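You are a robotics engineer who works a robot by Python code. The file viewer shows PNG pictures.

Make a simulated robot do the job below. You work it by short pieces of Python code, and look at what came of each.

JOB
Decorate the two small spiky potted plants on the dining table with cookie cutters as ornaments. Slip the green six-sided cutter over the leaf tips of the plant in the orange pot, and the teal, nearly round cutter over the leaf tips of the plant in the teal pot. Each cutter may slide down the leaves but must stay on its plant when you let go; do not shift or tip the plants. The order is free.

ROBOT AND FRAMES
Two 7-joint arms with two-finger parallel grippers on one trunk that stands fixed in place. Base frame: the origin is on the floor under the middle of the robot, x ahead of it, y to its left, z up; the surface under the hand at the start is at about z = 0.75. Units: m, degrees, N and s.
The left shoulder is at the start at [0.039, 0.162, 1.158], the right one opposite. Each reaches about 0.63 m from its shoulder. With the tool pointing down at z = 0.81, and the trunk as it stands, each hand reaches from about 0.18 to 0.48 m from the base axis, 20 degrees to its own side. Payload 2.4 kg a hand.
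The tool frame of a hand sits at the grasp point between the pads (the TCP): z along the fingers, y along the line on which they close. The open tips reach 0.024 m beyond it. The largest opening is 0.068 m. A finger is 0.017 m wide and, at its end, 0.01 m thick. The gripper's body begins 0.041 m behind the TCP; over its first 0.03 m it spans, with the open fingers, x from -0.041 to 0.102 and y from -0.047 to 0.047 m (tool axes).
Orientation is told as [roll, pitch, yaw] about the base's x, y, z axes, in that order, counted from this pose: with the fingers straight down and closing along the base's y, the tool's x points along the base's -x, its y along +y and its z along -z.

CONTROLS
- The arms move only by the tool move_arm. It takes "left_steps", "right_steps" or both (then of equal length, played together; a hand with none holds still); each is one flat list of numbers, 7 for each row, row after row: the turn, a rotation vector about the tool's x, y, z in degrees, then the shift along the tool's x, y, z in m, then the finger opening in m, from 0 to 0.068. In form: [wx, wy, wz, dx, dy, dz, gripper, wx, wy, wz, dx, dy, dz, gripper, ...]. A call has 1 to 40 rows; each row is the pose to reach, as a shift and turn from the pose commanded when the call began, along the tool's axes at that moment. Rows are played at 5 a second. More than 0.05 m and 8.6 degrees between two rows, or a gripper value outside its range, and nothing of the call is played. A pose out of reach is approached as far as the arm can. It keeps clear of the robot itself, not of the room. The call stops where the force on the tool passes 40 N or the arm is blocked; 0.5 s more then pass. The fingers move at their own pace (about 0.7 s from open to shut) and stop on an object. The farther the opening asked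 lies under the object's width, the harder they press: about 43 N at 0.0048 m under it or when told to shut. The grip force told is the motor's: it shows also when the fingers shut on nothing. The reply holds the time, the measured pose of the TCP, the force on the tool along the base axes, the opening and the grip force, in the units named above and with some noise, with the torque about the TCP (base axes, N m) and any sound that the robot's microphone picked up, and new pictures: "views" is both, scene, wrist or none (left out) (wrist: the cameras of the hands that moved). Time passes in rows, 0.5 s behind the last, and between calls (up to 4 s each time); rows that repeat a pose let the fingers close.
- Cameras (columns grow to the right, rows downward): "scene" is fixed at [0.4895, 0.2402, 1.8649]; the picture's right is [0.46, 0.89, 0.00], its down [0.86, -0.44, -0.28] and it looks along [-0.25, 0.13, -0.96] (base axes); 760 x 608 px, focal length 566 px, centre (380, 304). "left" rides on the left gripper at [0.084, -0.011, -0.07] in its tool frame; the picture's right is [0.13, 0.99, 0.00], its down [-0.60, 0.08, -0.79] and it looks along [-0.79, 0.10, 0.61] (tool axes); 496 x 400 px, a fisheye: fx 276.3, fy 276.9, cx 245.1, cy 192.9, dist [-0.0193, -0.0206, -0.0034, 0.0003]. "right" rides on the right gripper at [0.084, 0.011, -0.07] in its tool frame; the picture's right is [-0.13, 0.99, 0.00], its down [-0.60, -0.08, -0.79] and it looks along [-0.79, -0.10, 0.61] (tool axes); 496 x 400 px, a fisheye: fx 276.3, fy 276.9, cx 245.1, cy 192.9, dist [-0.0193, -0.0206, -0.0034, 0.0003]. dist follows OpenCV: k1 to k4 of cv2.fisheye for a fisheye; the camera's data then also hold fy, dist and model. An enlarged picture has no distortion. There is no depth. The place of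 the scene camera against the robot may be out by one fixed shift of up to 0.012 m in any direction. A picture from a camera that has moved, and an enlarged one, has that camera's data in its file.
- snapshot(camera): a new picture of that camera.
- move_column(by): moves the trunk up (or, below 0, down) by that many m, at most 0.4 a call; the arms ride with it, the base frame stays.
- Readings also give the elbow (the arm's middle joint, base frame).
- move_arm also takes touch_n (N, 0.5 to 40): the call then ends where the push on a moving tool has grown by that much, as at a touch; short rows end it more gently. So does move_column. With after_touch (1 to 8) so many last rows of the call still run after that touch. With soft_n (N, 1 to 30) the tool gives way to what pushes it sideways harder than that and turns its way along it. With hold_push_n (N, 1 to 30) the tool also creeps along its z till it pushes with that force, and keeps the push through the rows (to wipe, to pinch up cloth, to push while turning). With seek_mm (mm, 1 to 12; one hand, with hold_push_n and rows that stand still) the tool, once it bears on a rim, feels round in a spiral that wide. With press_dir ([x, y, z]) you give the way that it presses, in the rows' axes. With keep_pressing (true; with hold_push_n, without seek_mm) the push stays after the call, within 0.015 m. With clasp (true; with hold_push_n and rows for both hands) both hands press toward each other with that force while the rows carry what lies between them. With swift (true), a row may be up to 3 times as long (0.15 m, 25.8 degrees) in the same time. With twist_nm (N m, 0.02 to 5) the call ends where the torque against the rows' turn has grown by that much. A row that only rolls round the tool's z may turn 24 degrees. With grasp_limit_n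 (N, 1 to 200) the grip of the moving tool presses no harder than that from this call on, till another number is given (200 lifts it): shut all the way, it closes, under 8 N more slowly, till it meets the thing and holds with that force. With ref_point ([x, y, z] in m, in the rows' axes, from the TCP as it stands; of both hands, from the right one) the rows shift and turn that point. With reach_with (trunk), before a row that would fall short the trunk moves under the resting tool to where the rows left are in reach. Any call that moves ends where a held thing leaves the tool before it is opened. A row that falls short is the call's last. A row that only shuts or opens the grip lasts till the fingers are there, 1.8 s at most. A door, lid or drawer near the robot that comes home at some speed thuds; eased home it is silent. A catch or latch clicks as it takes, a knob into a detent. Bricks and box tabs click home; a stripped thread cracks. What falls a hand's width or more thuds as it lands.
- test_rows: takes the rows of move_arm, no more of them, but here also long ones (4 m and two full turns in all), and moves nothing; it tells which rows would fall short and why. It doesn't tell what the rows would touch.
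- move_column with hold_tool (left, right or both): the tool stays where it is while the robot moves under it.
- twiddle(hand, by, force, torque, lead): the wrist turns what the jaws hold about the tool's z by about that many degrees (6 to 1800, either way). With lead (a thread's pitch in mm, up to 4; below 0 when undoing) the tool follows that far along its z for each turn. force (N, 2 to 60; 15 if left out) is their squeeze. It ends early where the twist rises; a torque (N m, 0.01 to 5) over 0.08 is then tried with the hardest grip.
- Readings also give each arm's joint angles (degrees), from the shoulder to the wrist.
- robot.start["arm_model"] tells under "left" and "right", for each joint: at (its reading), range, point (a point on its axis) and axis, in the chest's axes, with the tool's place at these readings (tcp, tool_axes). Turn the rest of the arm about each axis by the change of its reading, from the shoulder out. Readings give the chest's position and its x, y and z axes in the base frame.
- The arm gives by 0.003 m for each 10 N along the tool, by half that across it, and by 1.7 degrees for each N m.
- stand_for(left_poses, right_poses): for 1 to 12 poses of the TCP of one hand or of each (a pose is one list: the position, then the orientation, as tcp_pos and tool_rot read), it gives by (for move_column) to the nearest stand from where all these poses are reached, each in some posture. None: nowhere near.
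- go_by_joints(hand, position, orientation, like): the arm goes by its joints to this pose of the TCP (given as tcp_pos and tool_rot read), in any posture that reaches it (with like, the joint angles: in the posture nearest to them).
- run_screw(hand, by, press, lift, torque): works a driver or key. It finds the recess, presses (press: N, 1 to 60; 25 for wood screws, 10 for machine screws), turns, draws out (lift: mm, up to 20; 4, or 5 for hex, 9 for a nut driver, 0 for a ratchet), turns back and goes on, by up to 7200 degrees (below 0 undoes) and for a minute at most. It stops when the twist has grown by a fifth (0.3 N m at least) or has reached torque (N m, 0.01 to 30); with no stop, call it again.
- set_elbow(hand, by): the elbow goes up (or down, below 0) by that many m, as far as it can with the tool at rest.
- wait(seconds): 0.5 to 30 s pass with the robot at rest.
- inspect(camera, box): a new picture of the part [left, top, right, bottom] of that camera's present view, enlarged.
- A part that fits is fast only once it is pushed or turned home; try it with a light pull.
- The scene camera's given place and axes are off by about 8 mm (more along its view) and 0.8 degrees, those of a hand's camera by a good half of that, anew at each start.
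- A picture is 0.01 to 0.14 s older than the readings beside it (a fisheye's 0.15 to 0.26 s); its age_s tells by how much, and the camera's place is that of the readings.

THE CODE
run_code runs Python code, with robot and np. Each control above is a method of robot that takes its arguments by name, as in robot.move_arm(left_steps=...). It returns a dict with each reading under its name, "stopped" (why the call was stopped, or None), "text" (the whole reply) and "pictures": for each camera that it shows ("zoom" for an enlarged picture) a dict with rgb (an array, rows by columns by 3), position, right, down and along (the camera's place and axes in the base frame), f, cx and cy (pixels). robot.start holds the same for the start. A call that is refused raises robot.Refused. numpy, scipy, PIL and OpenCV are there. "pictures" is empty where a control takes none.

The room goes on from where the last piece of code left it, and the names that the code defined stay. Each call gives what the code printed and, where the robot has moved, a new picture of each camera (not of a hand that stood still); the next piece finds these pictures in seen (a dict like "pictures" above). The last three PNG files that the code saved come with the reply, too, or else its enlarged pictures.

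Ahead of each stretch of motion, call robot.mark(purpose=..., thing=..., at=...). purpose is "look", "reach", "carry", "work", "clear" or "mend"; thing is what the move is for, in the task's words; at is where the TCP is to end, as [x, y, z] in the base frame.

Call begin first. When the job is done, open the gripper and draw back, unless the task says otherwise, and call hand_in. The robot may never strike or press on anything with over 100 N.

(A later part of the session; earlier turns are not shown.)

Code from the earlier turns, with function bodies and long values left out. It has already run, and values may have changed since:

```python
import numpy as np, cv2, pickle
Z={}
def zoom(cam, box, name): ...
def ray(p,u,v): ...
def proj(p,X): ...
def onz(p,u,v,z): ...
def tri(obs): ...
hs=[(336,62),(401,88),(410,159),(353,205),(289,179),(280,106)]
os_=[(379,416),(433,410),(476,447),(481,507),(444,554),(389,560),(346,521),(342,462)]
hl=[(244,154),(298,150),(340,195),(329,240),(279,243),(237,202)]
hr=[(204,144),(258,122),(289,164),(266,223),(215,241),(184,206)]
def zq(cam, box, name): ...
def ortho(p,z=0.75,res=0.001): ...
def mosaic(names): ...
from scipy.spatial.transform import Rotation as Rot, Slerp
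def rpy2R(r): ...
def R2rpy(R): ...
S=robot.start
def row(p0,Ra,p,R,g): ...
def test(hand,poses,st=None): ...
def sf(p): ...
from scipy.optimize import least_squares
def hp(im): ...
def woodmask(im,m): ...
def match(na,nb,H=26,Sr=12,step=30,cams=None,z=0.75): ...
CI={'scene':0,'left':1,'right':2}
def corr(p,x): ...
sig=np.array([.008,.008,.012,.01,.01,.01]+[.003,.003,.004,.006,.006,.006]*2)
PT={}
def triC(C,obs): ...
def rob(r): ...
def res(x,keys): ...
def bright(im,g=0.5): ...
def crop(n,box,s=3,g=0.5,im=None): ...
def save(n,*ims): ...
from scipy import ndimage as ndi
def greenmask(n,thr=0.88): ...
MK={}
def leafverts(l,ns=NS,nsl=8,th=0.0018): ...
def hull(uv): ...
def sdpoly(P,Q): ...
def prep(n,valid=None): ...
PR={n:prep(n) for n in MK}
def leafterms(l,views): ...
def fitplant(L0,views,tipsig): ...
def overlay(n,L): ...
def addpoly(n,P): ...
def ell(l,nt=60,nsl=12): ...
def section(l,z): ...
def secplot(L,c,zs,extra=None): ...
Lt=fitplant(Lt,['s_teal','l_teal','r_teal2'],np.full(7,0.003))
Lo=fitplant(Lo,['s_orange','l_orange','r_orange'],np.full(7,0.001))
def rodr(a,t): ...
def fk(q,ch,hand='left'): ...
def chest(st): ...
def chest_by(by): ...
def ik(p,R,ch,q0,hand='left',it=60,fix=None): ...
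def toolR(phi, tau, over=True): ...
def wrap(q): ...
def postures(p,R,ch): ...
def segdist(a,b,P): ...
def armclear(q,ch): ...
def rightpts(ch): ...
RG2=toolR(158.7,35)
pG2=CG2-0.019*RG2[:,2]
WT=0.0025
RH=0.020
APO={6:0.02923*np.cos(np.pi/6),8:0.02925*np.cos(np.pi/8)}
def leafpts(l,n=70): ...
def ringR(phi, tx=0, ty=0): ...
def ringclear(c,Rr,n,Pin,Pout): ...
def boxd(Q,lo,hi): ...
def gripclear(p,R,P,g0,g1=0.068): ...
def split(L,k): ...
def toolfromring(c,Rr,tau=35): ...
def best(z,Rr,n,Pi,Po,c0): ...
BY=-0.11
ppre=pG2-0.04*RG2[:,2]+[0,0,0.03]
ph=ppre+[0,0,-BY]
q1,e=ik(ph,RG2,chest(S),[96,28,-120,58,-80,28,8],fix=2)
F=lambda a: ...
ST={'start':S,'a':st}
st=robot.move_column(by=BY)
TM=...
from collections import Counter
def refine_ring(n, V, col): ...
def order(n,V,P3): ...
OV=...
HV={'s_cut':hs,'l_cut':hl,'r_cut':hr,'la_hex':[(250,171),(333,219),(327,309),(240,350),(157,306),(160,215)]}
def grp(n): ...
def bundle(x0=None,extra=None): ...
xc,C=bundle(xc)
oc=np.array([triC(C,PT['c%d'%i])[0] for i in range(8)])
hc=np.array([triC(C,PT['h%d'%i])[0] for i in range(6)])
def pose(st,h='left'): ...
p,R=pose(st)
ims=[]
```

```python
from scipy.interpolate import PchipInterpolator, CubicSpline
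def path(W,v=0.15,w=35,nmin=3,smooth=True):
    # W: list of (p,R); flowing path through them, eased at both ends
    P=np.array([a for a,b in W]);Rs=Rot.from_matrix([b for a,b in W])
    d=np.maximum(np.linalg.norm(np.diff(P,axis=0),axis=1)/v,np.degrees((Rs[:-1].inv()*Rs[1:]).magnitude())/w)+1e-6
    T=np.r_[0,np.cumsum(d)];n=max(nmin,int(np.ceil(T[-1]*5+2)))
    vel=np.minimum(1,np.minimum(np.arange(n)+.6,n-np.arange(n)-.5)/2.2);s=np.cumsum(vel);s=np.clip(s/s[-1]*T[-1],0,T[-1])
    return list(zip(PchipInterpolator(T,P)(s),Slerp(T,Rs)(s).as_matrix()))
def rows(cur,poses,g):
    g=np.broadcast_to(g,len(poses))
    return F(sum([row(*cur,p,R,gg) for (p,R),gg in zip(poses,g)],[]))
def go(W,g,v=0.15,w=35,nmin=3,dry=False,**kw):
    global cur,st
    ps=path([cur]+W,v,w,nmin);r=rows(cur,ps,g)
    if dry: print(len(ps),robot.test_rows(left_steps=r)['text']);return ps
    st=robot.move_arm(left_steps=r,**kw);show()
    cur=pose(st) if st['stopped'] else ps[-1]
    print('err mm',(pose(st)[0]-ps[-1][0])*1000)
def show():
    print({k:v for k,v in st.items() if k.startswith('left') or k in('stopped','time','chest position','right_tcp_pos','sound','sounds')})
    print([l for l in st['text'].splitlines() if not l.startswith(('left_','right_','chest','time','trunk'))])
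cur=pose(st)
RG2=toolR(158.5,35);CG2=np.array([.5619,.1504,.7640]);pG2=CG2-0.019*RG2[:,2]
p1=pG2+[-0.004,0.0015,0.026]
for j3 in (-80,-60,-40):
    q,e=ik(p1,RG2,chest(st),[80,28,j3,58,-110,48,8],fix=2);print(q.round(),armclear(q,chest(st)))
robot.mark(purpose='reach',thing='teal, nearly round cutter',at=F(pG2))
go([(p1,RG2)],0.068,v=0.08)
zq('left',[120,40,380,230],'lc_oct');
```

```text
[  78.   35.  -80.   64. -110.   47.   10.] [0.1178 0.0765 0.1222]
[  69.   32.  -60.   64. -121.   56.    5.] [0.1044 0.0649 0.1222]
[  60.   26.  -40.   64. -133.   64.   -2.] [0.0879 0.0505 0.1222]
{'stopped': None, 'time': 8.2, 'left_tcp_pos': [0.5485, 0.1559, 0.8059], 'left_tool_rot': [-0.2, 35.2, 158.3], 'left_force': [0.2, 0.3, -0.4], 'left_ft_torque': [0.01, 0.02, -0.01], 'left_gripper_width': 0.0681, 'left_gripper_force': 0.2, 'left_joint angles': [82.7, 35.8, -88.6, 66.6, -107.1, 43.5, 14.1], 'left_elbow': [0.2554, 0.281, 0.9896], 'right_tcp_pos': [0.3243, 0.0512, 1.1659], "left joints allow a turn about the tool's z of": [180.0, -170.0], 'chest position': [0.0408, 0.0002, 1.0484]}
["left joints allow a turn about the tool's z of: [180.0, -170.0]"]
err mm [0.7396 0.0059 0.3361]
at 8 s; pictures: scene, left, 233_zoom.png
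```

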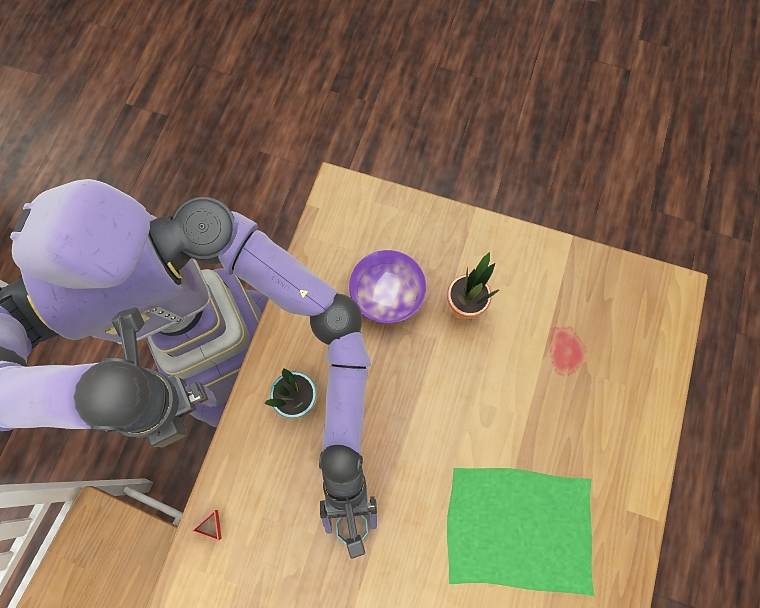

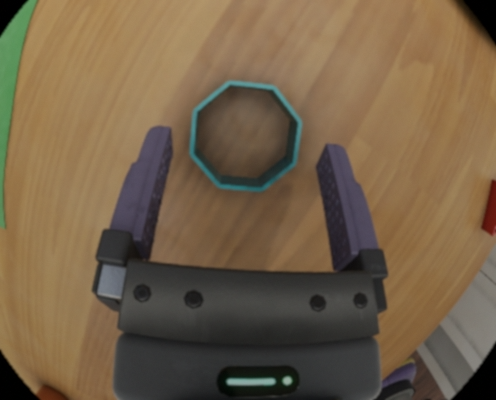

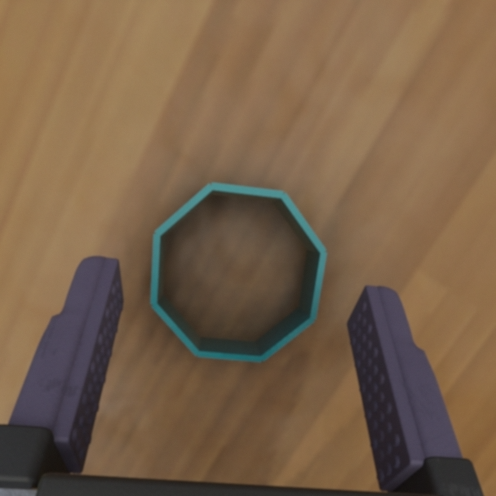

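```python
RAD=0.0290
def ringverts(n,rad=None,z=RH/2):
    an=np.pi/2+(np.arange(n)+.5)*2*np.pi/n;r=rad or RAD
    return np.stack([r*np.cos(an),r*np.sin(an),np.full(n,z)],1)
def ringpose(name,V,n,c0,Rr0,col,tiltsig=0.3):
    cam=C[name]=corr(Z[name],xc);M=ringverts(n)
    V=proj(cam,M@Rr0.T+c0) if V is None else order(name,V,M@Rr0.T+c0)
    V=refine_ring(name,V,col)
    f=lambda x:np.r_[(proj(cam,M@(Rot.from_rotvec(x[3:]).as_matrix()@Rr0).T+x[:3])-V).ravel()/0.3,np.degrees(x[3:5])/tiltsig]
    s=least_squares(f,np.r_[c0,0,0,0],x_scale=0.01)
    print('ring',s.x[:3],np.degrees(s.x[3:]),'rms px',np.sqrt((s.fun[:-2]**2).mean())*.3)
    return s.x[:3],Rot.from_rotvec(s.x[3:]).as_matrix()@Rr0,V
c,Rr,V=ringpose('lc_oct',[(212,187),(283,195),(322,252),(313,318),(262,358),(198,353),(154,305),(157,235)],8,np.array([.5619,.1504,.763]),ringR(158.5),'t')
for i in range(8):
    j=np.linalg.norm((ringverts(8)@Rr.T+c)-oc[i],axis=1).argmin();PT['c%d'%i].append(('lc_oct',*V[j]))
assert np.linalg.norm(c[:2]-[.5619,.1504])<0.003 and abs(c[2]-0.762)<0.004
CG2=np.r_[(c[:2]+[.5619,.1504])/2,max(c[2],0.761)+0.002];pG2=CG2-0.019*RG2[:,2];print(pG2)
go([(pG2,RG2)],0.068,v=0.04,touch_n=5)
if not st['stopped']:
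    zq('left',[120,60,380,260],'ld_oct')
    st=robot.move_arm(left_steps=[0,0,0,0,0,0,0.0],grasp_limit_n=15);show()
    zq('left',[120,60,380,260],'le_oct');save('a',Z['ld_oct']['rgb'],Z['le_oct']['rgb'])
```

```text
ring [0.5615 0.1514 0.7611] [ 0.0811 -0.0552  0.035 ] rms px 0.09009006609145602
[0.5516 0.1549 0.7787]
{'stopped': None, 'time': 9.9, 'left_tcp_pos': [0.5527, 0.1571, 0.7765], 'left_tool_rot': [-0.2, 35.2, 158.3], 'left_force': [-0.4, -0.3, 0.5], 'left_ft_torque': [0.01, -0.02, -0.01], 'left_gripper_width': 0.0681, 'left_gripper_force': 0.1, 'left_joint angles': [79.4, 32.4, -88.4, 59.6, -105.8, 39.8, 10.1], 'left_elbow': [0.2573, 0.2667, 0.9796], 'right_tcp_pos': [0.3244, 0.0512, 1.1658], "left joints allow a turn about the tool's z of": [180.0, -170.0], 'chest position': [0.0409, 0.0001, 1.0484]}
["left joints allow a turn about the tool's z of: [180.0, -170.0]"]
err mm [ 1.1446  2.2226 -2.1868]
{'stopped': None, 'time': 12.0, 'left_tcp_pos': [0.5532, 0.1561, 0.7787], 'left_tool_rot': [0.2, 35.0, 158.4], 'left_force': [0.4, 0.1, -0.2], 'left_mean force': [0.25, 0.0, -0.15], 'left_ft_torque': [0.01, 0.02, 0.02], 'left_gripper_width': 0.055, 'left_gripper_force': 13.5, 'left_joint angles': [79.4, 32.0, -88.2, 58.8, -105.0, 40.1, 9.1], 'left_elbow': [0.2598, 0.2673, 0.9766], 'right_tcp_pos': [0.3244, 0.0511, 1.1658], "left joints allow a turn about the tool's z of": [180.0, -170.0], 'chest position': [0.0409, 0.0001, 1.0484]}
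["left joints allow a turn about the tool's z of: [180.0, -170.0]"]
at 12 s; pictures: scene, left, a.png
```

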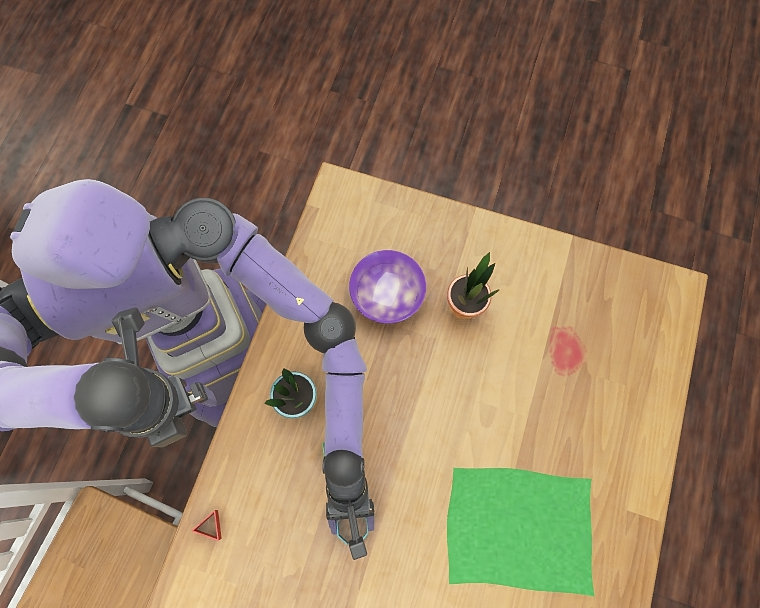

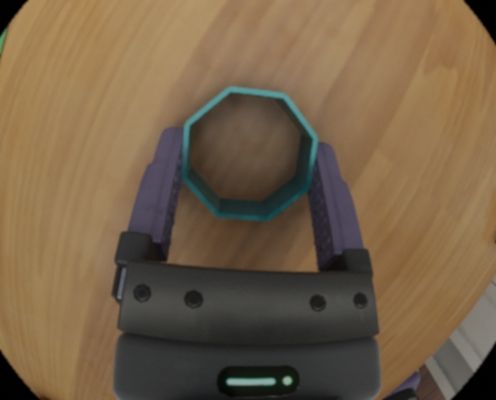

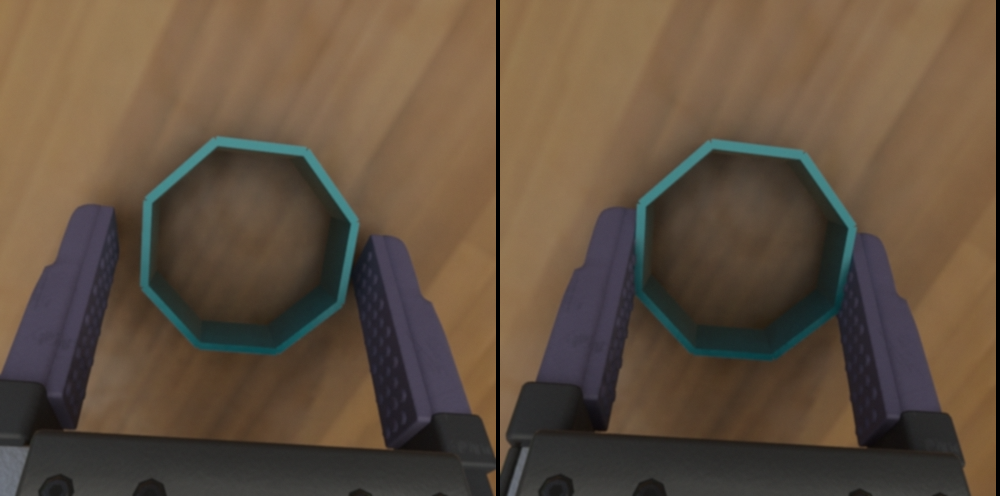

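```python
ST['e']=st
c,Rr,V=ringpose('le_oct',[(212,145),(303,156),(351,230),(338,308),(274,355),(195,352),(140,287),(142,205)],8,c,Rr,'t')
def tool_of(name):
    # tool pose that goes with a picture of the left camera
    P=Z[name];M=np.stack([P['right'],P['down'],P['along']],1)
    R=Rot.from_matrix(M@Mtc.T).as_matrix();return P['position']-R@ptc,R
As=[]
for n,k in(('l_cut','start'),('la_oct','a'),('lb_oct','b'),('le_oct','e')):
    p,R=pose(ST[k]);P=Z[n];As.append((R.T@(P['position']-p),R.T@np.stack([P['right'],P['down'],P['along']],1)));print(As[-1][0],As[-1][1][:,2])
ptc=np.mean([a for a,b in As],0);Mtc=Rot.from_matrix([b for a,b in As]).mean().as_matrix();print(ptc,Mtc.T)
p,R=tool_of('le_oct');held=(R.T@(c-p),R.T@Rr);print(held)
def tfr(c,Rr):
    R=Rr@held[1].T;return np.array(c)-R@held[0],R
Lt[:,[2,5]]+=0.002;Lo[:,[2,5]]+=0.002
Lt=fitplant(Lt,['s_teal','l_teal','r_teal2'],np.full(7,0.003))
Lo=fitplant(Lo,['s_orange','l_orange','r_orange'],np.full(7,0.003));print(Lt);print(Lo)
LP=np.vstack([leafverts(l,14,8) for l in np.vstack([Lt,Lo])])
def check(ps):
    q=np.array(st['left_joint angles']);ch=chest(st)
    pr,Rr_=pose(st,'right')
    RP=np.array([[x,y,z] for x in(-.01,.01) for y in(-.047,.047) for z in(.024,0,-.04)]+[[.1,.011,-.05],[-.041,.047,-.041]])@Rr_.T+pr
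    for p,R in ps:
        q,e=ik(p,R,ch,q)
        print(p.round(3),q.round(),armclear(q,ch).round(3),np.round(gripclear(p,R,LP,0.0),3),np.round(gripclear(p,R,RP,0.0)[1],3))
cur=(np.array([0.5528,0.1555,0.7788]),cur[1])
W=[tfr([0.552,0.153,0.84],ringR(156)),tfr([0.49,0.158,0.945],ringR(146)),tfr([0.40,0.16,0.975],ringR(134)),tfr([0.309,0.160,0.970],ringR(125))]
ps=go(W,0.0,dry=True);check(ps)
print(robot.test_rows(left_steps=rows(cur,ps+[tfr([0.309,0.160,0.905],ringR(125))],0.0))['text'])
```

```text
ring [0.5627 0.1517 0.763 ] [-0.1995 -0.5298 -0.3753] rms px 0.3667470020569377
[ 0.0835 -0.012  -0.0708] [-0.7864  0.1023  0.6091]
[ 0.0844 -0.0109 -0.0699] [-0.7882  0.1029  0.6068]
[ 0.0839 -0.0109 -0.0698] [-0.7871  0.1033  0.6081]
[ 0.084  -0.0104 -0.0701] [-0.7867  0.1016  0.6088]
[ 0.0839 -0.0111 -0.0701] [[ 0.129   0.9916 -0.0002]
 [-0.6031  0.0783 -0.7938]
 [-0.7871  0.1025  0.6082]]
(array([-0.0005,  0.    ,  0.0187]), array([[-0.8246, -0.0037,  0.5657],
       [-0.0019,  1.    ,  0.0039],
       [-0.5657,  0.0021, -0.8246]]))
416.3041880957856
416.30418546900387
416.3041592952081
457.84906709423365
457.846989426469
457.84629161673814
[[0.2901 0.1649 0.8199 0.2747 0.1701 0.9022 1.2874 0.0095]
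 [0.3045 0.1659 0.8162 0.2969 0.1778 0.933  0.5928 0.009 ]
 [0.3107 0.1672 0.8177 0.3127 0.1791 0.9303 2.8772 0.009 ]
 [0.304  0.1539 0.8185 0.297  0.1444 0.9187 2.4977 0.0083]
 [0.3149 0.1569 0.8152 0.3271 0.1519 0.9416 1.1391 0.0075]
 [0.3127 0.1417 0.8143 0.3174 0.1194 0.9215 0.1798 0.0089]
 [0.3278 0.1626 0.8172 0.3437 0.1647 0.9098 1.7379 0.0093]]
[[0.2771 0.5508 0.8166 0.2596 0.5734 0.9416 0.7394 0.0095]
 [0.2901 0.5462 0.8132 0.2911 0.5567 0.9831 3.1125 0.009 ]
 [0.3064 0.5442 0.8146 0.3274 0.553  0.9451 2.0069 0.0095]
 [0.295  0.5356 0.8106 0.3066 0.5239 0.9642 1.1702 0.0104]
 [0.2817 0.5384 0.817  0.2713 0.5369 0.93   1.4748 0.0091]
 [0.2873 0.5304 0.8115 0.2768 0.5122 0.9891 2.6863 0.0093]
 [0.2956 0.5193 0.8178 0.305  0.4958 0.9284 0.3673 0.0099]]
15 every row is in reach
[0.553 0.156 0.787] [  80.   32.  -88.   59. -104.   41.    8.] [0.105 0.07  0.124] [0.177 0.101] 0.288
[0.551 0.156 0.809] [  83.   34.  -87.   63. -103.   44.    9.] [0.118 0.081 0.128] [0.171 0.097] 0.27
[0.546 0.157 0.838] [  86.   37.  -87.   68. -103.   49.   10.] [0.134 0.097 0.137] [0.162 0.091] 0.244
[0.54  0.158 0.867] [  90.   40.  -86.   72. -101.   53.    9.] [0.148 0.113 0.146] [0.153 0.091] 0.219
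[0.529 0.159 0.896] [ 93.  43. -85.  77. -98.  57.   8.] [0.165 0.131 0.153] [0.141 0.095] 0.191
[0.514 0.161 0.924] [ 96.  47. -83.  83. -96.  61.   7.] [0.181 0.149 0.155] [0.131 0.096] 0.162
[0.496 0.163 0.948] [ 99.  51. -82.  89. -93.  64.   7.] [0.195 0.165 0.151] [0.124 0.092] 0.135
[0.476 0.164 0.965] [101.  54. -81.  94. -91.  67.   6.] [0.196 0.177 0.142] [0.11  0.082] 0.113
[0.45  0.165 0.978] [102.  59. -79. 101. -87.  69.   4.] [0.192 0.188 0.126] [0.093 0.069] 0.089
[0.419 0.167 0.987] [103.  64. -77. 108. -84.  71.   3.] [0.191 0.191 0.104] [0.07  0.063] 0.064
[0.389 0.167 0.991] [103.  69. -76. 115. -81.  72.   1.] [0.193 0.193 0.081] [0.046 0.066] 0.041
[0.36  0.168 0.991] [103.  75. -75. 122. -78.  72.   0.] [0.199 0.199 0.061] [0.028 0.069] 0.023
[0.331 0.168 0.989] [104.  80. -74. 129. -75.  71.  -1.] [0.21  0.205 0.05 ] [0.023 0.073] 0.024
[0.31  0.168 0.987] [104.  84. -73. 134. -72.  71.  -3.] [0.22  0.206 0.051] [0.026 0.077] 0.035
[0.303 0.168 0.986] [104.  86. -73. 135. -72.  71.  -3.] [0.223 0.207 0.053] [0.028 0.078] 0.039
every row is in reach
at 12 s; pictures: scene
```

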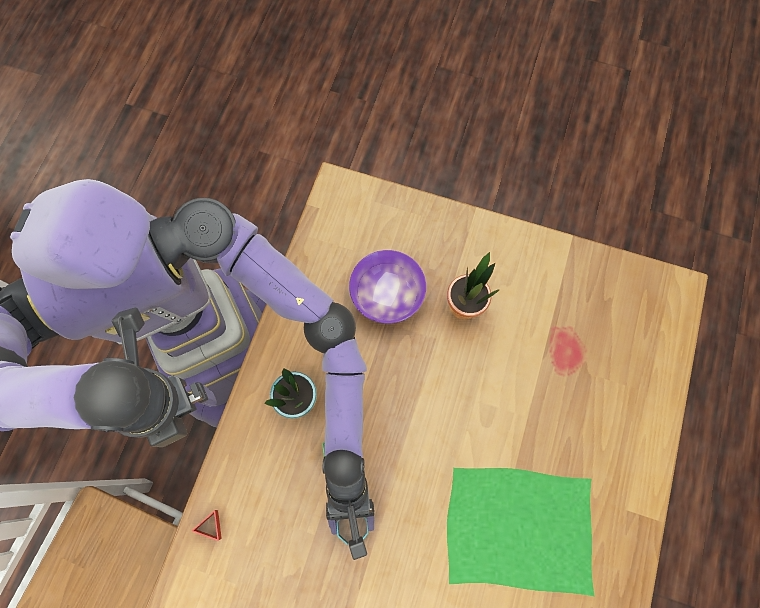

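```python
robot.mark(purpose='carry',thing='teal cutter over the leaf tips of the plant in the teal pot',at=F(tfr([0.308,0.160,0.907],ringR(125))[0]))
go(W,0.0,v=0.14);ST['f']=st
zq('left',[140,60,360,250],'lf_teal');zq('scene',[230,340,350,440],'sf_teal');zq('right',[245,0,395,2],'rf_teal')
save('a',*[bright(Z[n]['rgb'],.7) for n in('lf_teal','sf_teal','rf_teal')])
```

```text
{'stopped': None, 'time': 16.2, 'left_tcp_pos': [0.3003, 0.1697, 0.9856], 'left_tool_rot': [-0.1, 34.6, 125.0], 'left_force': [0.1, -0.7, 0.2], 'left_ft_torque': [0.0, -0.02, 0.0], 'left_gripper_width': 0.055, 'left_gripper_force': 12.4, 'left_joint angles': [99.5, 85.6, -68.5, 136.7, -72.2, 70.9, -1.6], 'left_elbow': [0.0963, 0.4013, 1.0566], 'right_tcp_pos': [0.3239, 0.0516, 1.1659], "left joints allow a turn about the tool's z of": [170.0, -170.0], 'chest position': [0.0381, 0.0026, 1.0493]}
["left joints allow a turn about the tool's z of: [170.0, -170.0]"]
err mm [-2.9296  1.3431 -0.167 ]
at 16 s; pictures: scene, left, a.png
```

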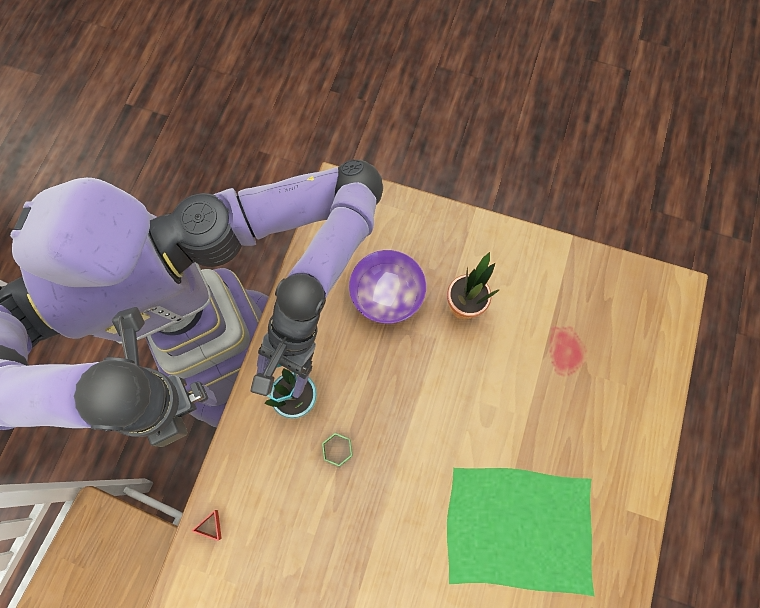

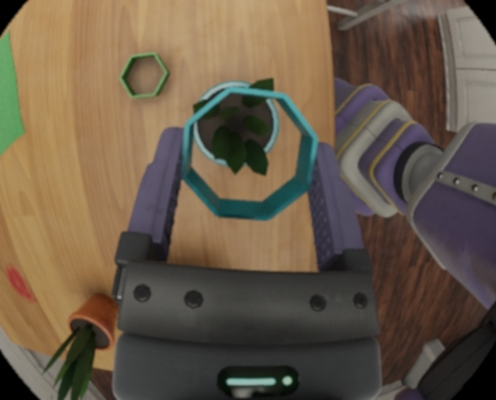

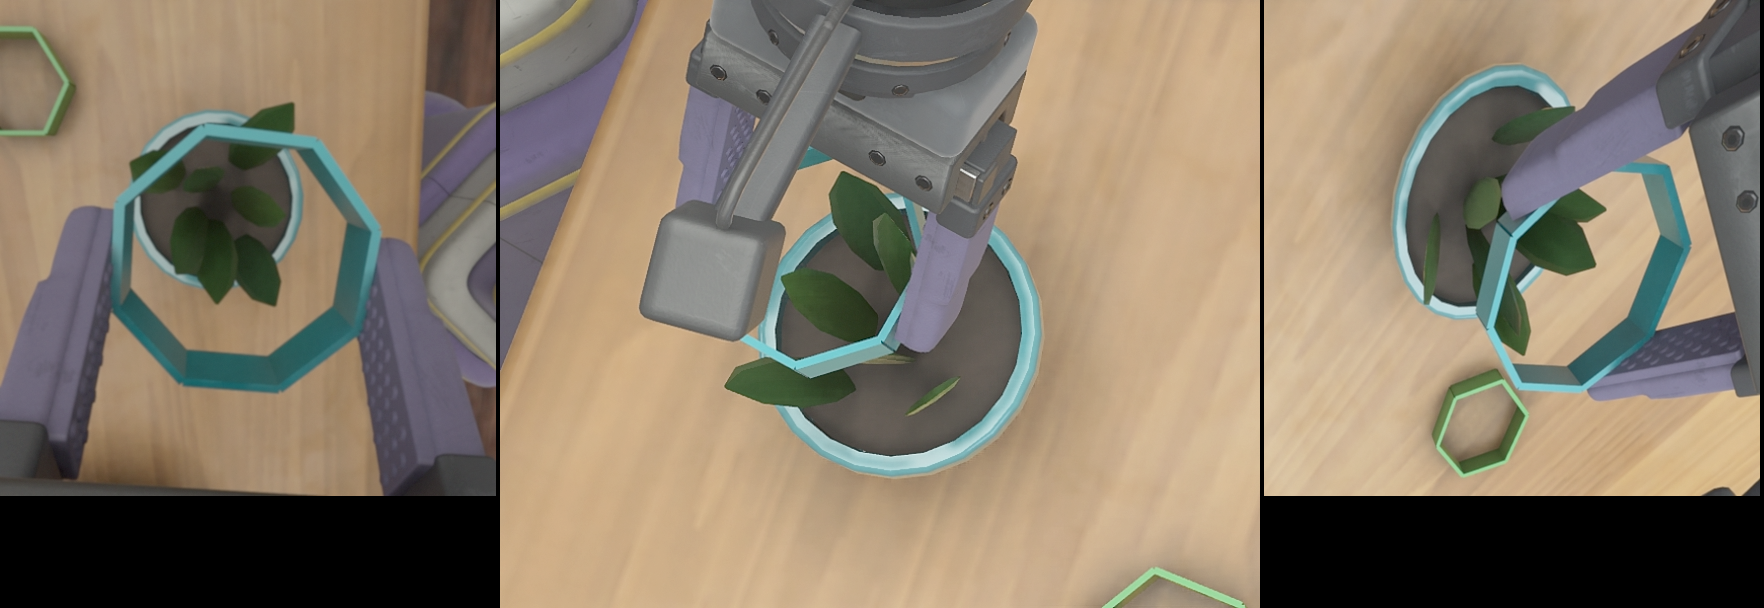

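```python
def shifted(cam,d,w=(0,0,0)):
    q=dict(cam);q['position']=cam['position']+d;Rm=Rot.from_rotvec(w).as_matrix()
    for k in('right','down','along'): q[k]=Rm@cam[k]
    return q
def ringlines(c,Rr,n):
    out=[]
    for z in(RH/2,-RH/2):
        for dr in(-1,1): out.append(ringverts(n,RAD+dr*WT/2/np.cos(np.pi/n),z)@Rr.T+c)
    return out
def occl(cam,c,Rr,n,shape,grow=13):
    m=np.zeros(shape,np.uint8);U=np.array([proj(cam,P) for P in ringlines(c,Rr,n)])
    for i in range(n): cv2.fillPoly(m,[hull(np.vstack([U[:,i],U[:,i-1]])).astype(np.int32)],1)
    p,R=tfr(c,Rr);a=APO[n]+WT/2
    bx=[([-.009,s*a,-.045],[.009,s*(a+.014),.024]) for s in(-1,1)]
    if cam['cam']!='left': bx+=[([-.03,-.047,-.1],[.02,.047,-.041]),([.0,-.027,-.1],[.102,.006,-.055])]
    for lo,hi in bx:
        B=np.array([[x,y,z] for x in(lo[0],hi[0]) for y in(lo[1],hi[1]) for z in(lo[2],hi[2])])@R.T+p
        cv2.fillPoly(m,[hull(proj(cam,B)).astype(np.int32)],1)
    return cv2.dilate(m,np.ones((grow,grow),np.uint8))>0
def align(n,L,c,Rr,nn,thr=0.94,grow=13):
    cam=corr(Z[n],xc);m=greenmask(n,thr)
    near=np.zeros(m.shape,np.uint8);cv2.fillPoly(near,[hull(proj(cam,np.vstack([leafverts(l) for l in L]))).astype(np.int32)],1)
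    valid=(cv2.dilate(near,np.ones((31,31),np.uint8))>0)
    if c is not None: valid&=~occl(cam,c,Rr,nn,m.shape,grow)
    MK[n]=m;PR[n]=prep(n,valid)
    def f(x):
        C[n]=shifted(cam,x[:3],x[3:]);T=[leafterms(l,[n])[0] for l in L]
        return np.concatenate([rob(np.min([t[0] for t in T],0))]+[rob(t[1]) for t in T]+[x[:3]/0.001,x[3:]/0.002])
    s=least_squares(f,np.zeros(6),x_scale=0.001);f(s.x);print(n,'cam shift mm',s.x[:3]*1000,'rot deg',np.degrees(s.x[3:]),s.cost)
    return s.x
def ring_via_left(n):
    a=corr(Z[n],xc);b=C[n];p,R=tool_of(n);c=p+R@held[0];Rr=R@held[1]
    M=lambda P:np.stack([P['right'],P['down'],P['along']],1)
    D=M(b)@np.linalg.inv(M(a));return b['position']+D@(c-a['position']),D@Rr
def ov(n,L,c,Rr,nn,s=1.5):
    im=cv2.resize(bright(Z[n]['rgb'],.7),None,fx=s,fy=s,interpolation=cv2.INTER_CUBIC)
    T=lambda U:(((U+.5)*s-.5)*16).astype(np.int32)
    for l in L: cv2.polylines(im,[T(hull(proj(C[n],leafverts(l))))],True,(255,0,0),1,cv2.LINE_AA,4)
    if c is not None:
        for P in ringlines(c,Rr,nn)[1:3]: cv2.polylines(im,[T(proj(C[n],P))],True,(255,255,0),1,cv2.LINE_AA,4)
    return im
zq('left',[140,60,360,250],'lf2_teal');zq('right',[245,0,395,2],'rf2_teal');zq('scene',[230,340,350,440],'sf2_teal')
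zq('left',[100,30,190,120],'lf_hex');zq('left',[30,285,140,400],'lf_orange')
print(tool_of('lf_teal')[0],tool_of('lf2_teal')[0])
p,R=tool_of('lf2_teal');c=p+R@held[0];Rr=R@held[1];print('ring by readings',c)
align('lf2_teal',Lt,c,Rr,8);align('rf2_teal',Lt,c,Rr,8,grow=19);C['sf2_teal']=corr(Z['sf2_teal'],xc)
c2,Rr2=ring_via_left('lf2_teal');print('ring by left cam',c2,Rr2[:,2])
save('a',ov('lf2_teal',Lt,c2,Rr2,8),ov('rf2_teal',Lt,c2,Rr2,8));save('b',ov('sf2_teal',Lt,c2,Rr2,8))
```

```text
[0.3006 0.1694 0.9857] [0.3006 0.1694 0.9857]
ring by readings [0.3064 0.1611 0.9699]
lf2_teal cam shift mm [-0.0667 -0.9194  0.88  ] rot deg [0.0016 0.0578 0.1555] 162.52578199914046
rf2_teal cam shift mm [ 1.0684 -0.6422 -0.2232] rot deg [0.0216 0.0132 0.1312] 103.89479814025664
ring by left cam [0.3062 0.1601 0.9708] [-0.0058 -0.0005  1.    ]
at 16 s; pictures: a.png, b.png
```

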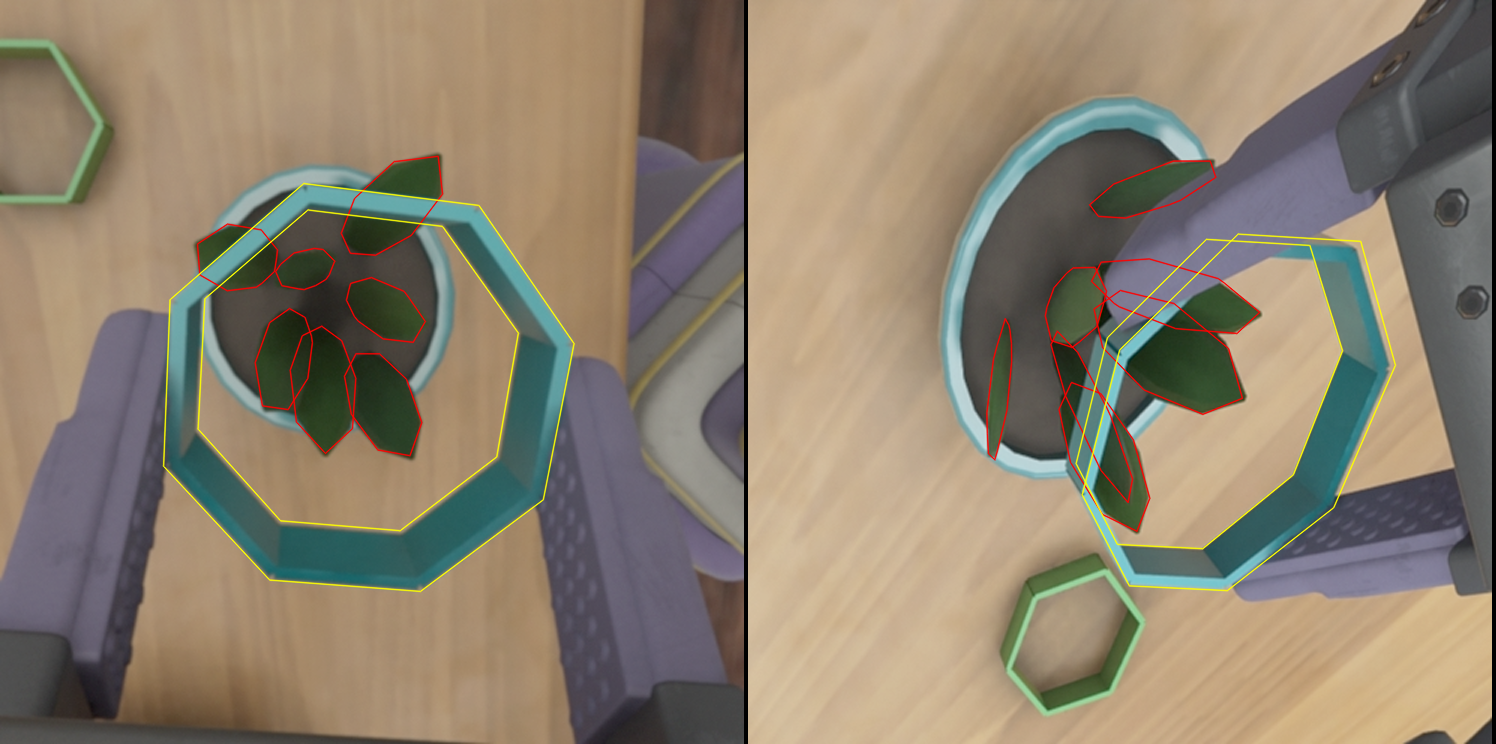

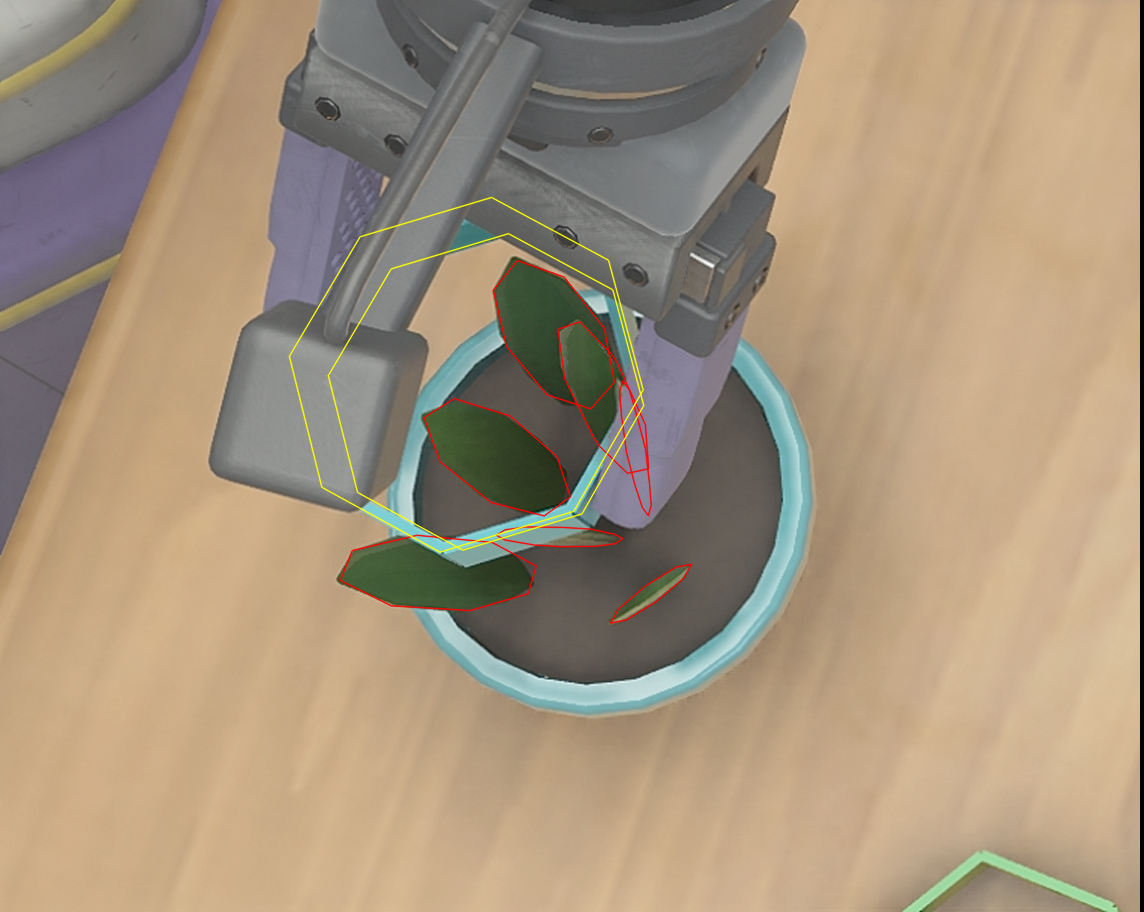

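```python
APO={6:RAD*np.cos(np.pi/6),8:RAD*np.cos(np.pi/8)}
Lt=fitplant(Lt,['s_teal','l_teal','r_teal2','lf2_teal','rf2_teal'],np.full(7,0.003))
Pi,Po=split(Lt,'t');cc=[.308,.161];Rr=ringR(125)
for z in (0.945,0.935,0.925,0.915,0.91,0.905,0.90):
    cc,cl=best(z,Rr,8,Pi,Po,cc[:2]);print(cc,round(cl,1),np.round(gripclear(*tfr(cc,Rr),np.vstack([Pi,Po]),0.056),4))
cur=tfr(c2,Rr2)
go([tfr([0.3084,0.1610,0.953],Rr),tfr([0.3085,0.1610,0.932],Rr)],0.0,v=0.035)
def look(tag,L,n):
    nm='l'+tag;zq('left',[140,60,360,250],nm)
    p,R=tool_of(nm);c=p+R@held[0];Rr=R@held[1];print('ring by readings',c)
    align(nm,L,c,Rr,n);c2,Rr2=ring_via_left(nm);print('ring by left cam',c2,Rr2[:,2],'clear mm',1000*ringclear(c2,Rr2,n,Pi,Po))
    return c2,Rr2
c2,Rr2=look('g',Lt,8)
zq('right',[245,0,395,2],'rg');align('rg',Lt,c2,Rr2,8,grow=19)
save('a',ov('lg',Lt,c2,Rr2,8),ov('rg',Lt,c2,Rr2,8))
```

```text
633.9981157037371
633.998114930815
633.9981147872431
[0.3095 0.162  0.945 ] 5.9 [0.0168 0.0585]
[0.3101 0.1628 0.935 ] 5.4 [0.0134 0.0505]
[0.3085 0.1614 0.925 ] 5.2 [0.0088 0.0421]
[0.3074 0.1603 0.915 ] 4.7 [0.0086 0.0336]
[0.3069 0.1607 0.91  ] 4.0 [0.0055 0.0299]
[0.3072 0.1589 0.905 ] 3.1 [0.0015 0.0248]
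[0.3074 0.1591 0.9   ] 2.0 [-0.0002  0.0207]
{'stopped': None, 'time': 18.0, 'left_tcp_pos': [0.3055, 0.1692, 0.9446], 'left_tool_rot': [0.4, 34.1, 125.2], 'left_force': [-0.2, -0.3, -0.8], 'left_ft_torque': [0.01, 0.01, 0.0], 'left_gripper_width': 0.055, 'left_gripper_force': 12.6, 'left_joint angles': [92.7, 87.1, -73.3, 138.3, -79.5, 63.7, -3.5], 'left_elbow': [0.0917, 0.3976, 1.0544], 'right_tcp_pos': [0.324, 0.0516, 1.1659], "left joints allow a turn about the tool's z of": [160.0, -170.0], 'chest position': [0.0382, 0.0026, 1.0493]}
["left joints allow a turn about the tool's z of: [160.0, -170.0]"]
err mm [ 2.7704 -0.1569 -3.167 ]
ring by readings [0.3109 0.1613 0.9292]
lg cam shift mm [-0.2438 -1.0521  3.449 ] rot deg [-0.0049  0.2412 -0.1357] 176.92664793173267
ring by left cam [0.3102 0.1603 0.9327] [ 0.0089 -0.0025  1.    ] clear mm 3.322935582243163
rg cam shift mm [-0.2659 -1.0581  2.4085] rot deg [ 0.0208 -0.0851  0.0378] 93.10454391721679
at 18 s; pictures: scene, left, a.png
```

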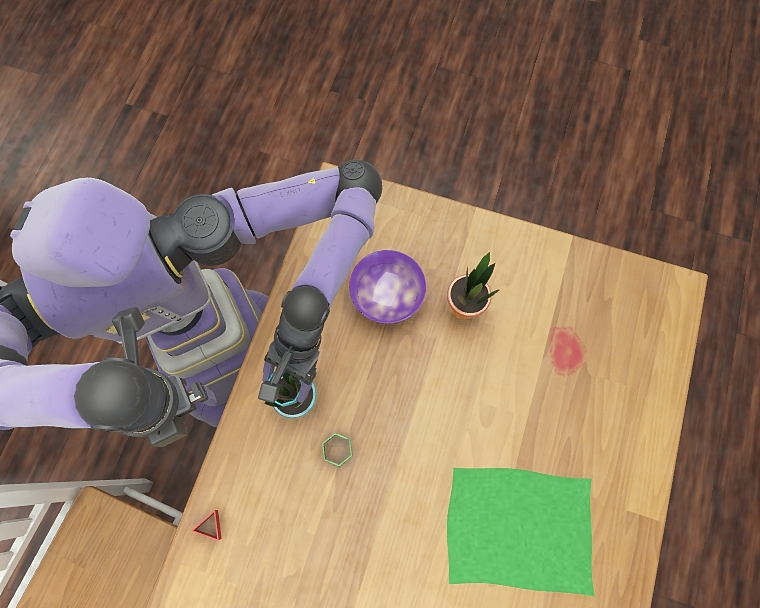

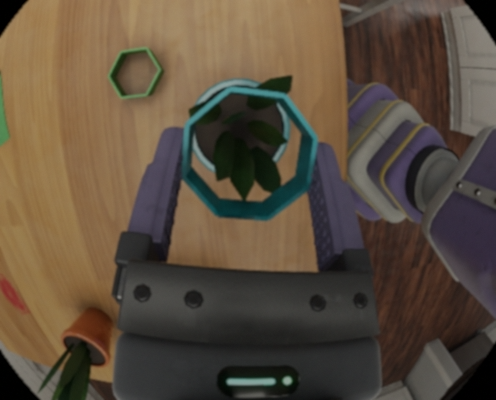

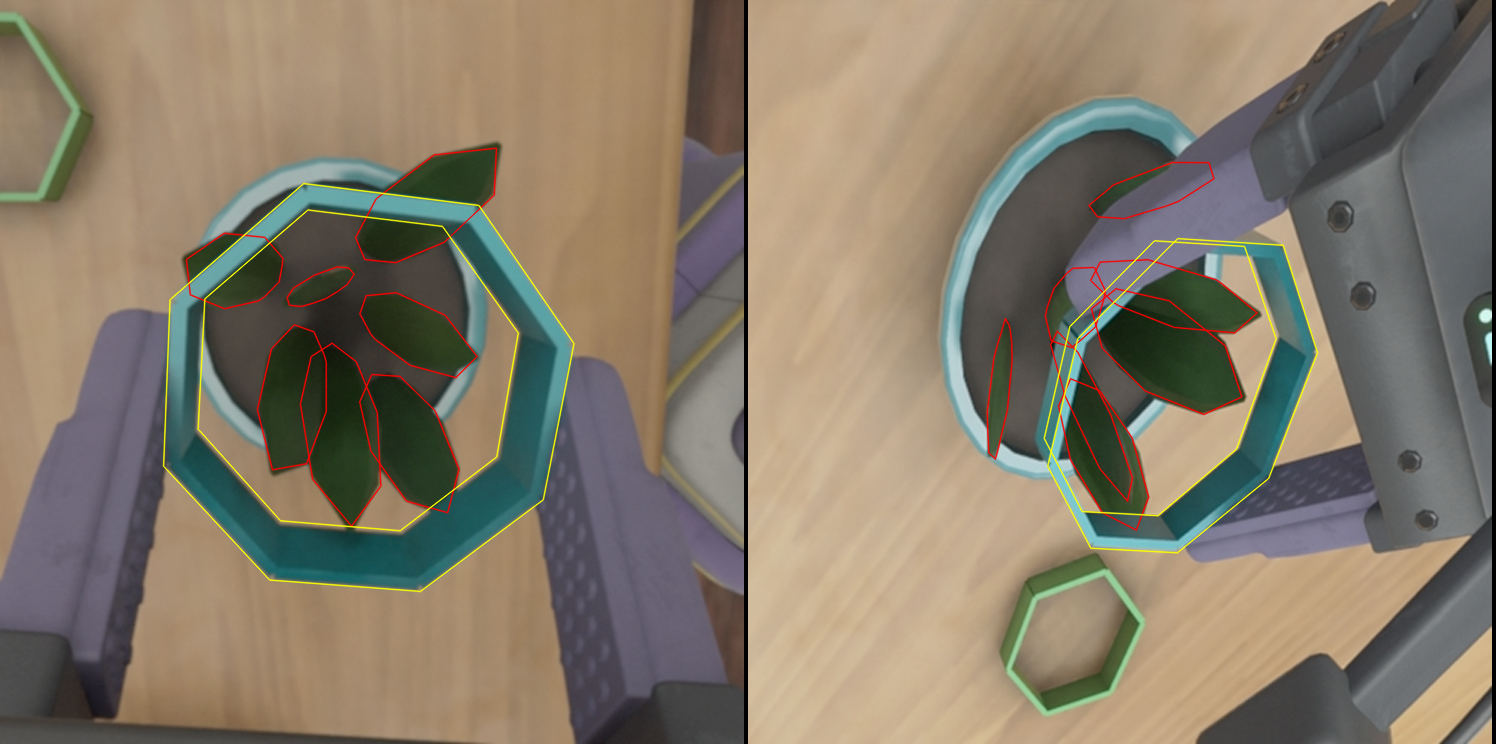

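```python
c2,Rr2=look('g2',Lt,8)
r=robot.snapshot(camera='left');print(r['text'])
zq('scene',[230,340,350,440],'sg');C['sg']=corr(Z['sg'],xc)
print(Z['lg']['position'],Z['lg2']['position'],seen['left']['position'])
save('a',ov('lg2',Lt,c2,Rr2,8),ov('sg',Lt,c2,Rr2,8,1.2))
```

```text
ring by readings [0.3109 0.1613 0.9292]
lg2 cam shift mm [-0.4152 -1.1517  3.5542] rot deg [ 0.0462  0.1802 -0.1275] 151.56638262201164
ring by left cam [0.3102 0.1603 0.9328] [ 0.0078 -0.0034  1.    ] clear mm 3.353208132954197
taken
[0.3321 0.1518 1.0501] [0.3321 0.1518 1.0501] [0.3321 0.1518 1.0501]
at 18 s; pictures: a.png
```

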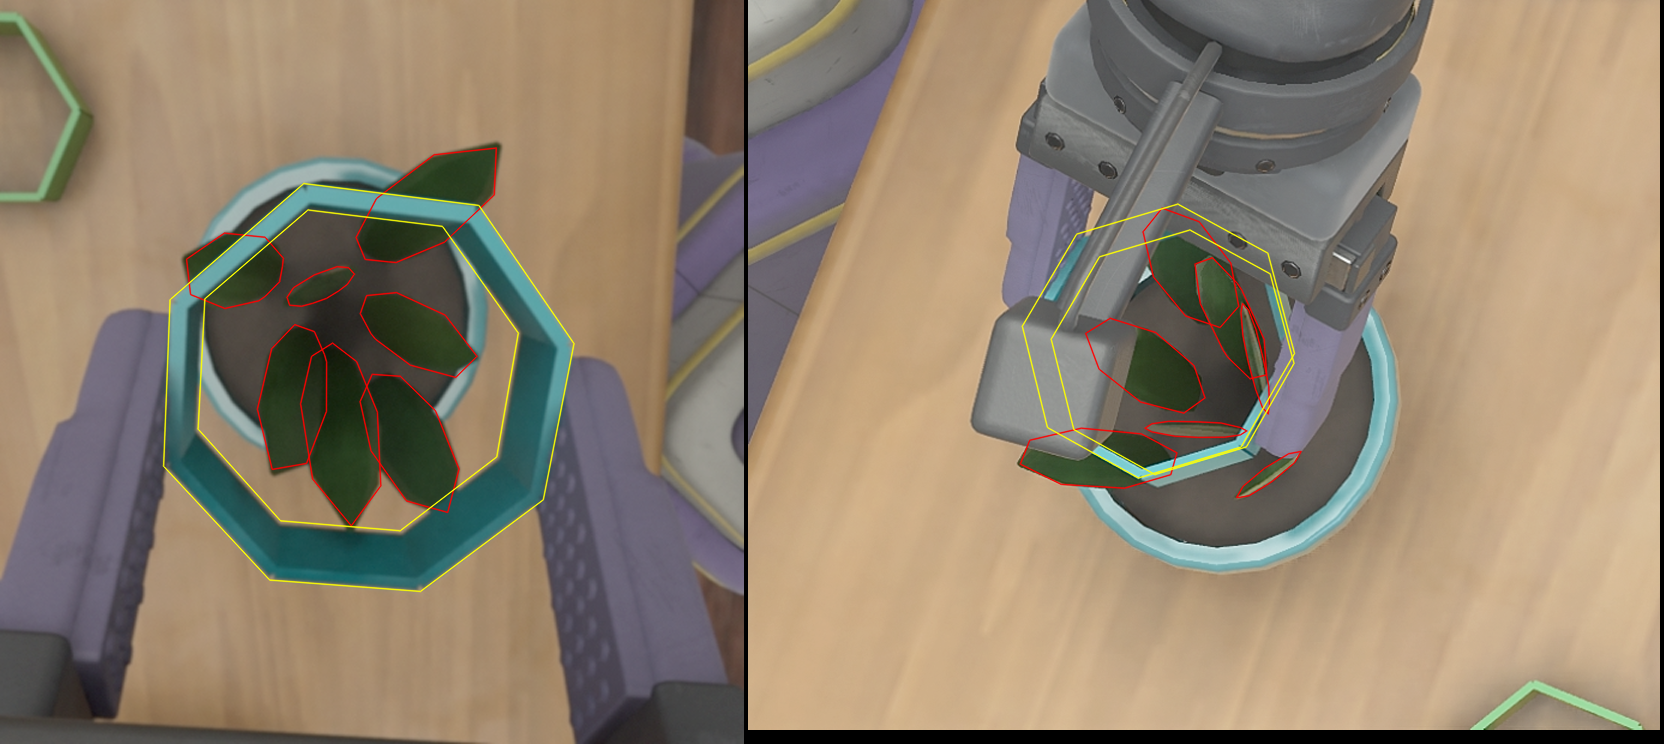

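```python
cur=tfr([0.3111,0.1611,0.9310],Rot.from_rotvec([0.002,0.005,0]).as_matrix()@ringR(125.1))
go([tfr([0.3089,0.1613,0.923],ringR(126)),tfr([0.3079,0.1612,0.910],ringR(127))],0.0,v=0.025)
c2,Rr2=look('h',Lt,8)
zq('right',[245,0,395,2],'rh');align('rh',Lt,c2,Rr2,8,grow=19)
save('a',ov('lh',Lt,c2,Rr2,8),ov('rh',Lt,c2,Rr2,8))
```

```text
{'stopped': None, 'time': 19.6, 'left_tcp_pos': [0.3012, 0.1694, 0.9246], 'left_tool_rot': [0.6, 34.6, 127.1], 'left_force': [-0.7, 1.0, -1.0], 'left_ft_torque': [0.0, -0.03, 0.0], 'left_gripper_width': 0.055, 'left_gripper_force': 12.7, 'left_joint angles': [89.1, 88.9, -75.9, 140.9, -85.2, 58.8, -1.3], 'left_elbow': [0.0862, 0.4048, 1.0449], 'right_tcp_pos': [0.324, 0.0516, 1.1659], "left joints allow a turn about the tool's z of": [170.0, -170.0], 'chest position': [0.0382, 0.0026, 1.0493]}
["left joints allow a turn about the tool's z of: [170.0, -170.0]"]
err mm [-0.6415  0.0495 -1.167 ]
ring by readings [0.3062 0.16   0.909 ]
lh cam shift mm [0.7988 0.8929 3.8708] rot deg [-0.0252 -0.0594 -0.0359] 228.59784260161217
ring by left cam [0.3071 0.1609 0.9129] [0.0002 0.0051 1.    ] clear mm 4.432501225419152
rh cam shift mm [ 0.1471 -0.5145  0.6095] rot deg [-0.0472 -0.1198  0.1725] 107.01127016011684
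at 20 s; pictures: scene, left, a.png
```

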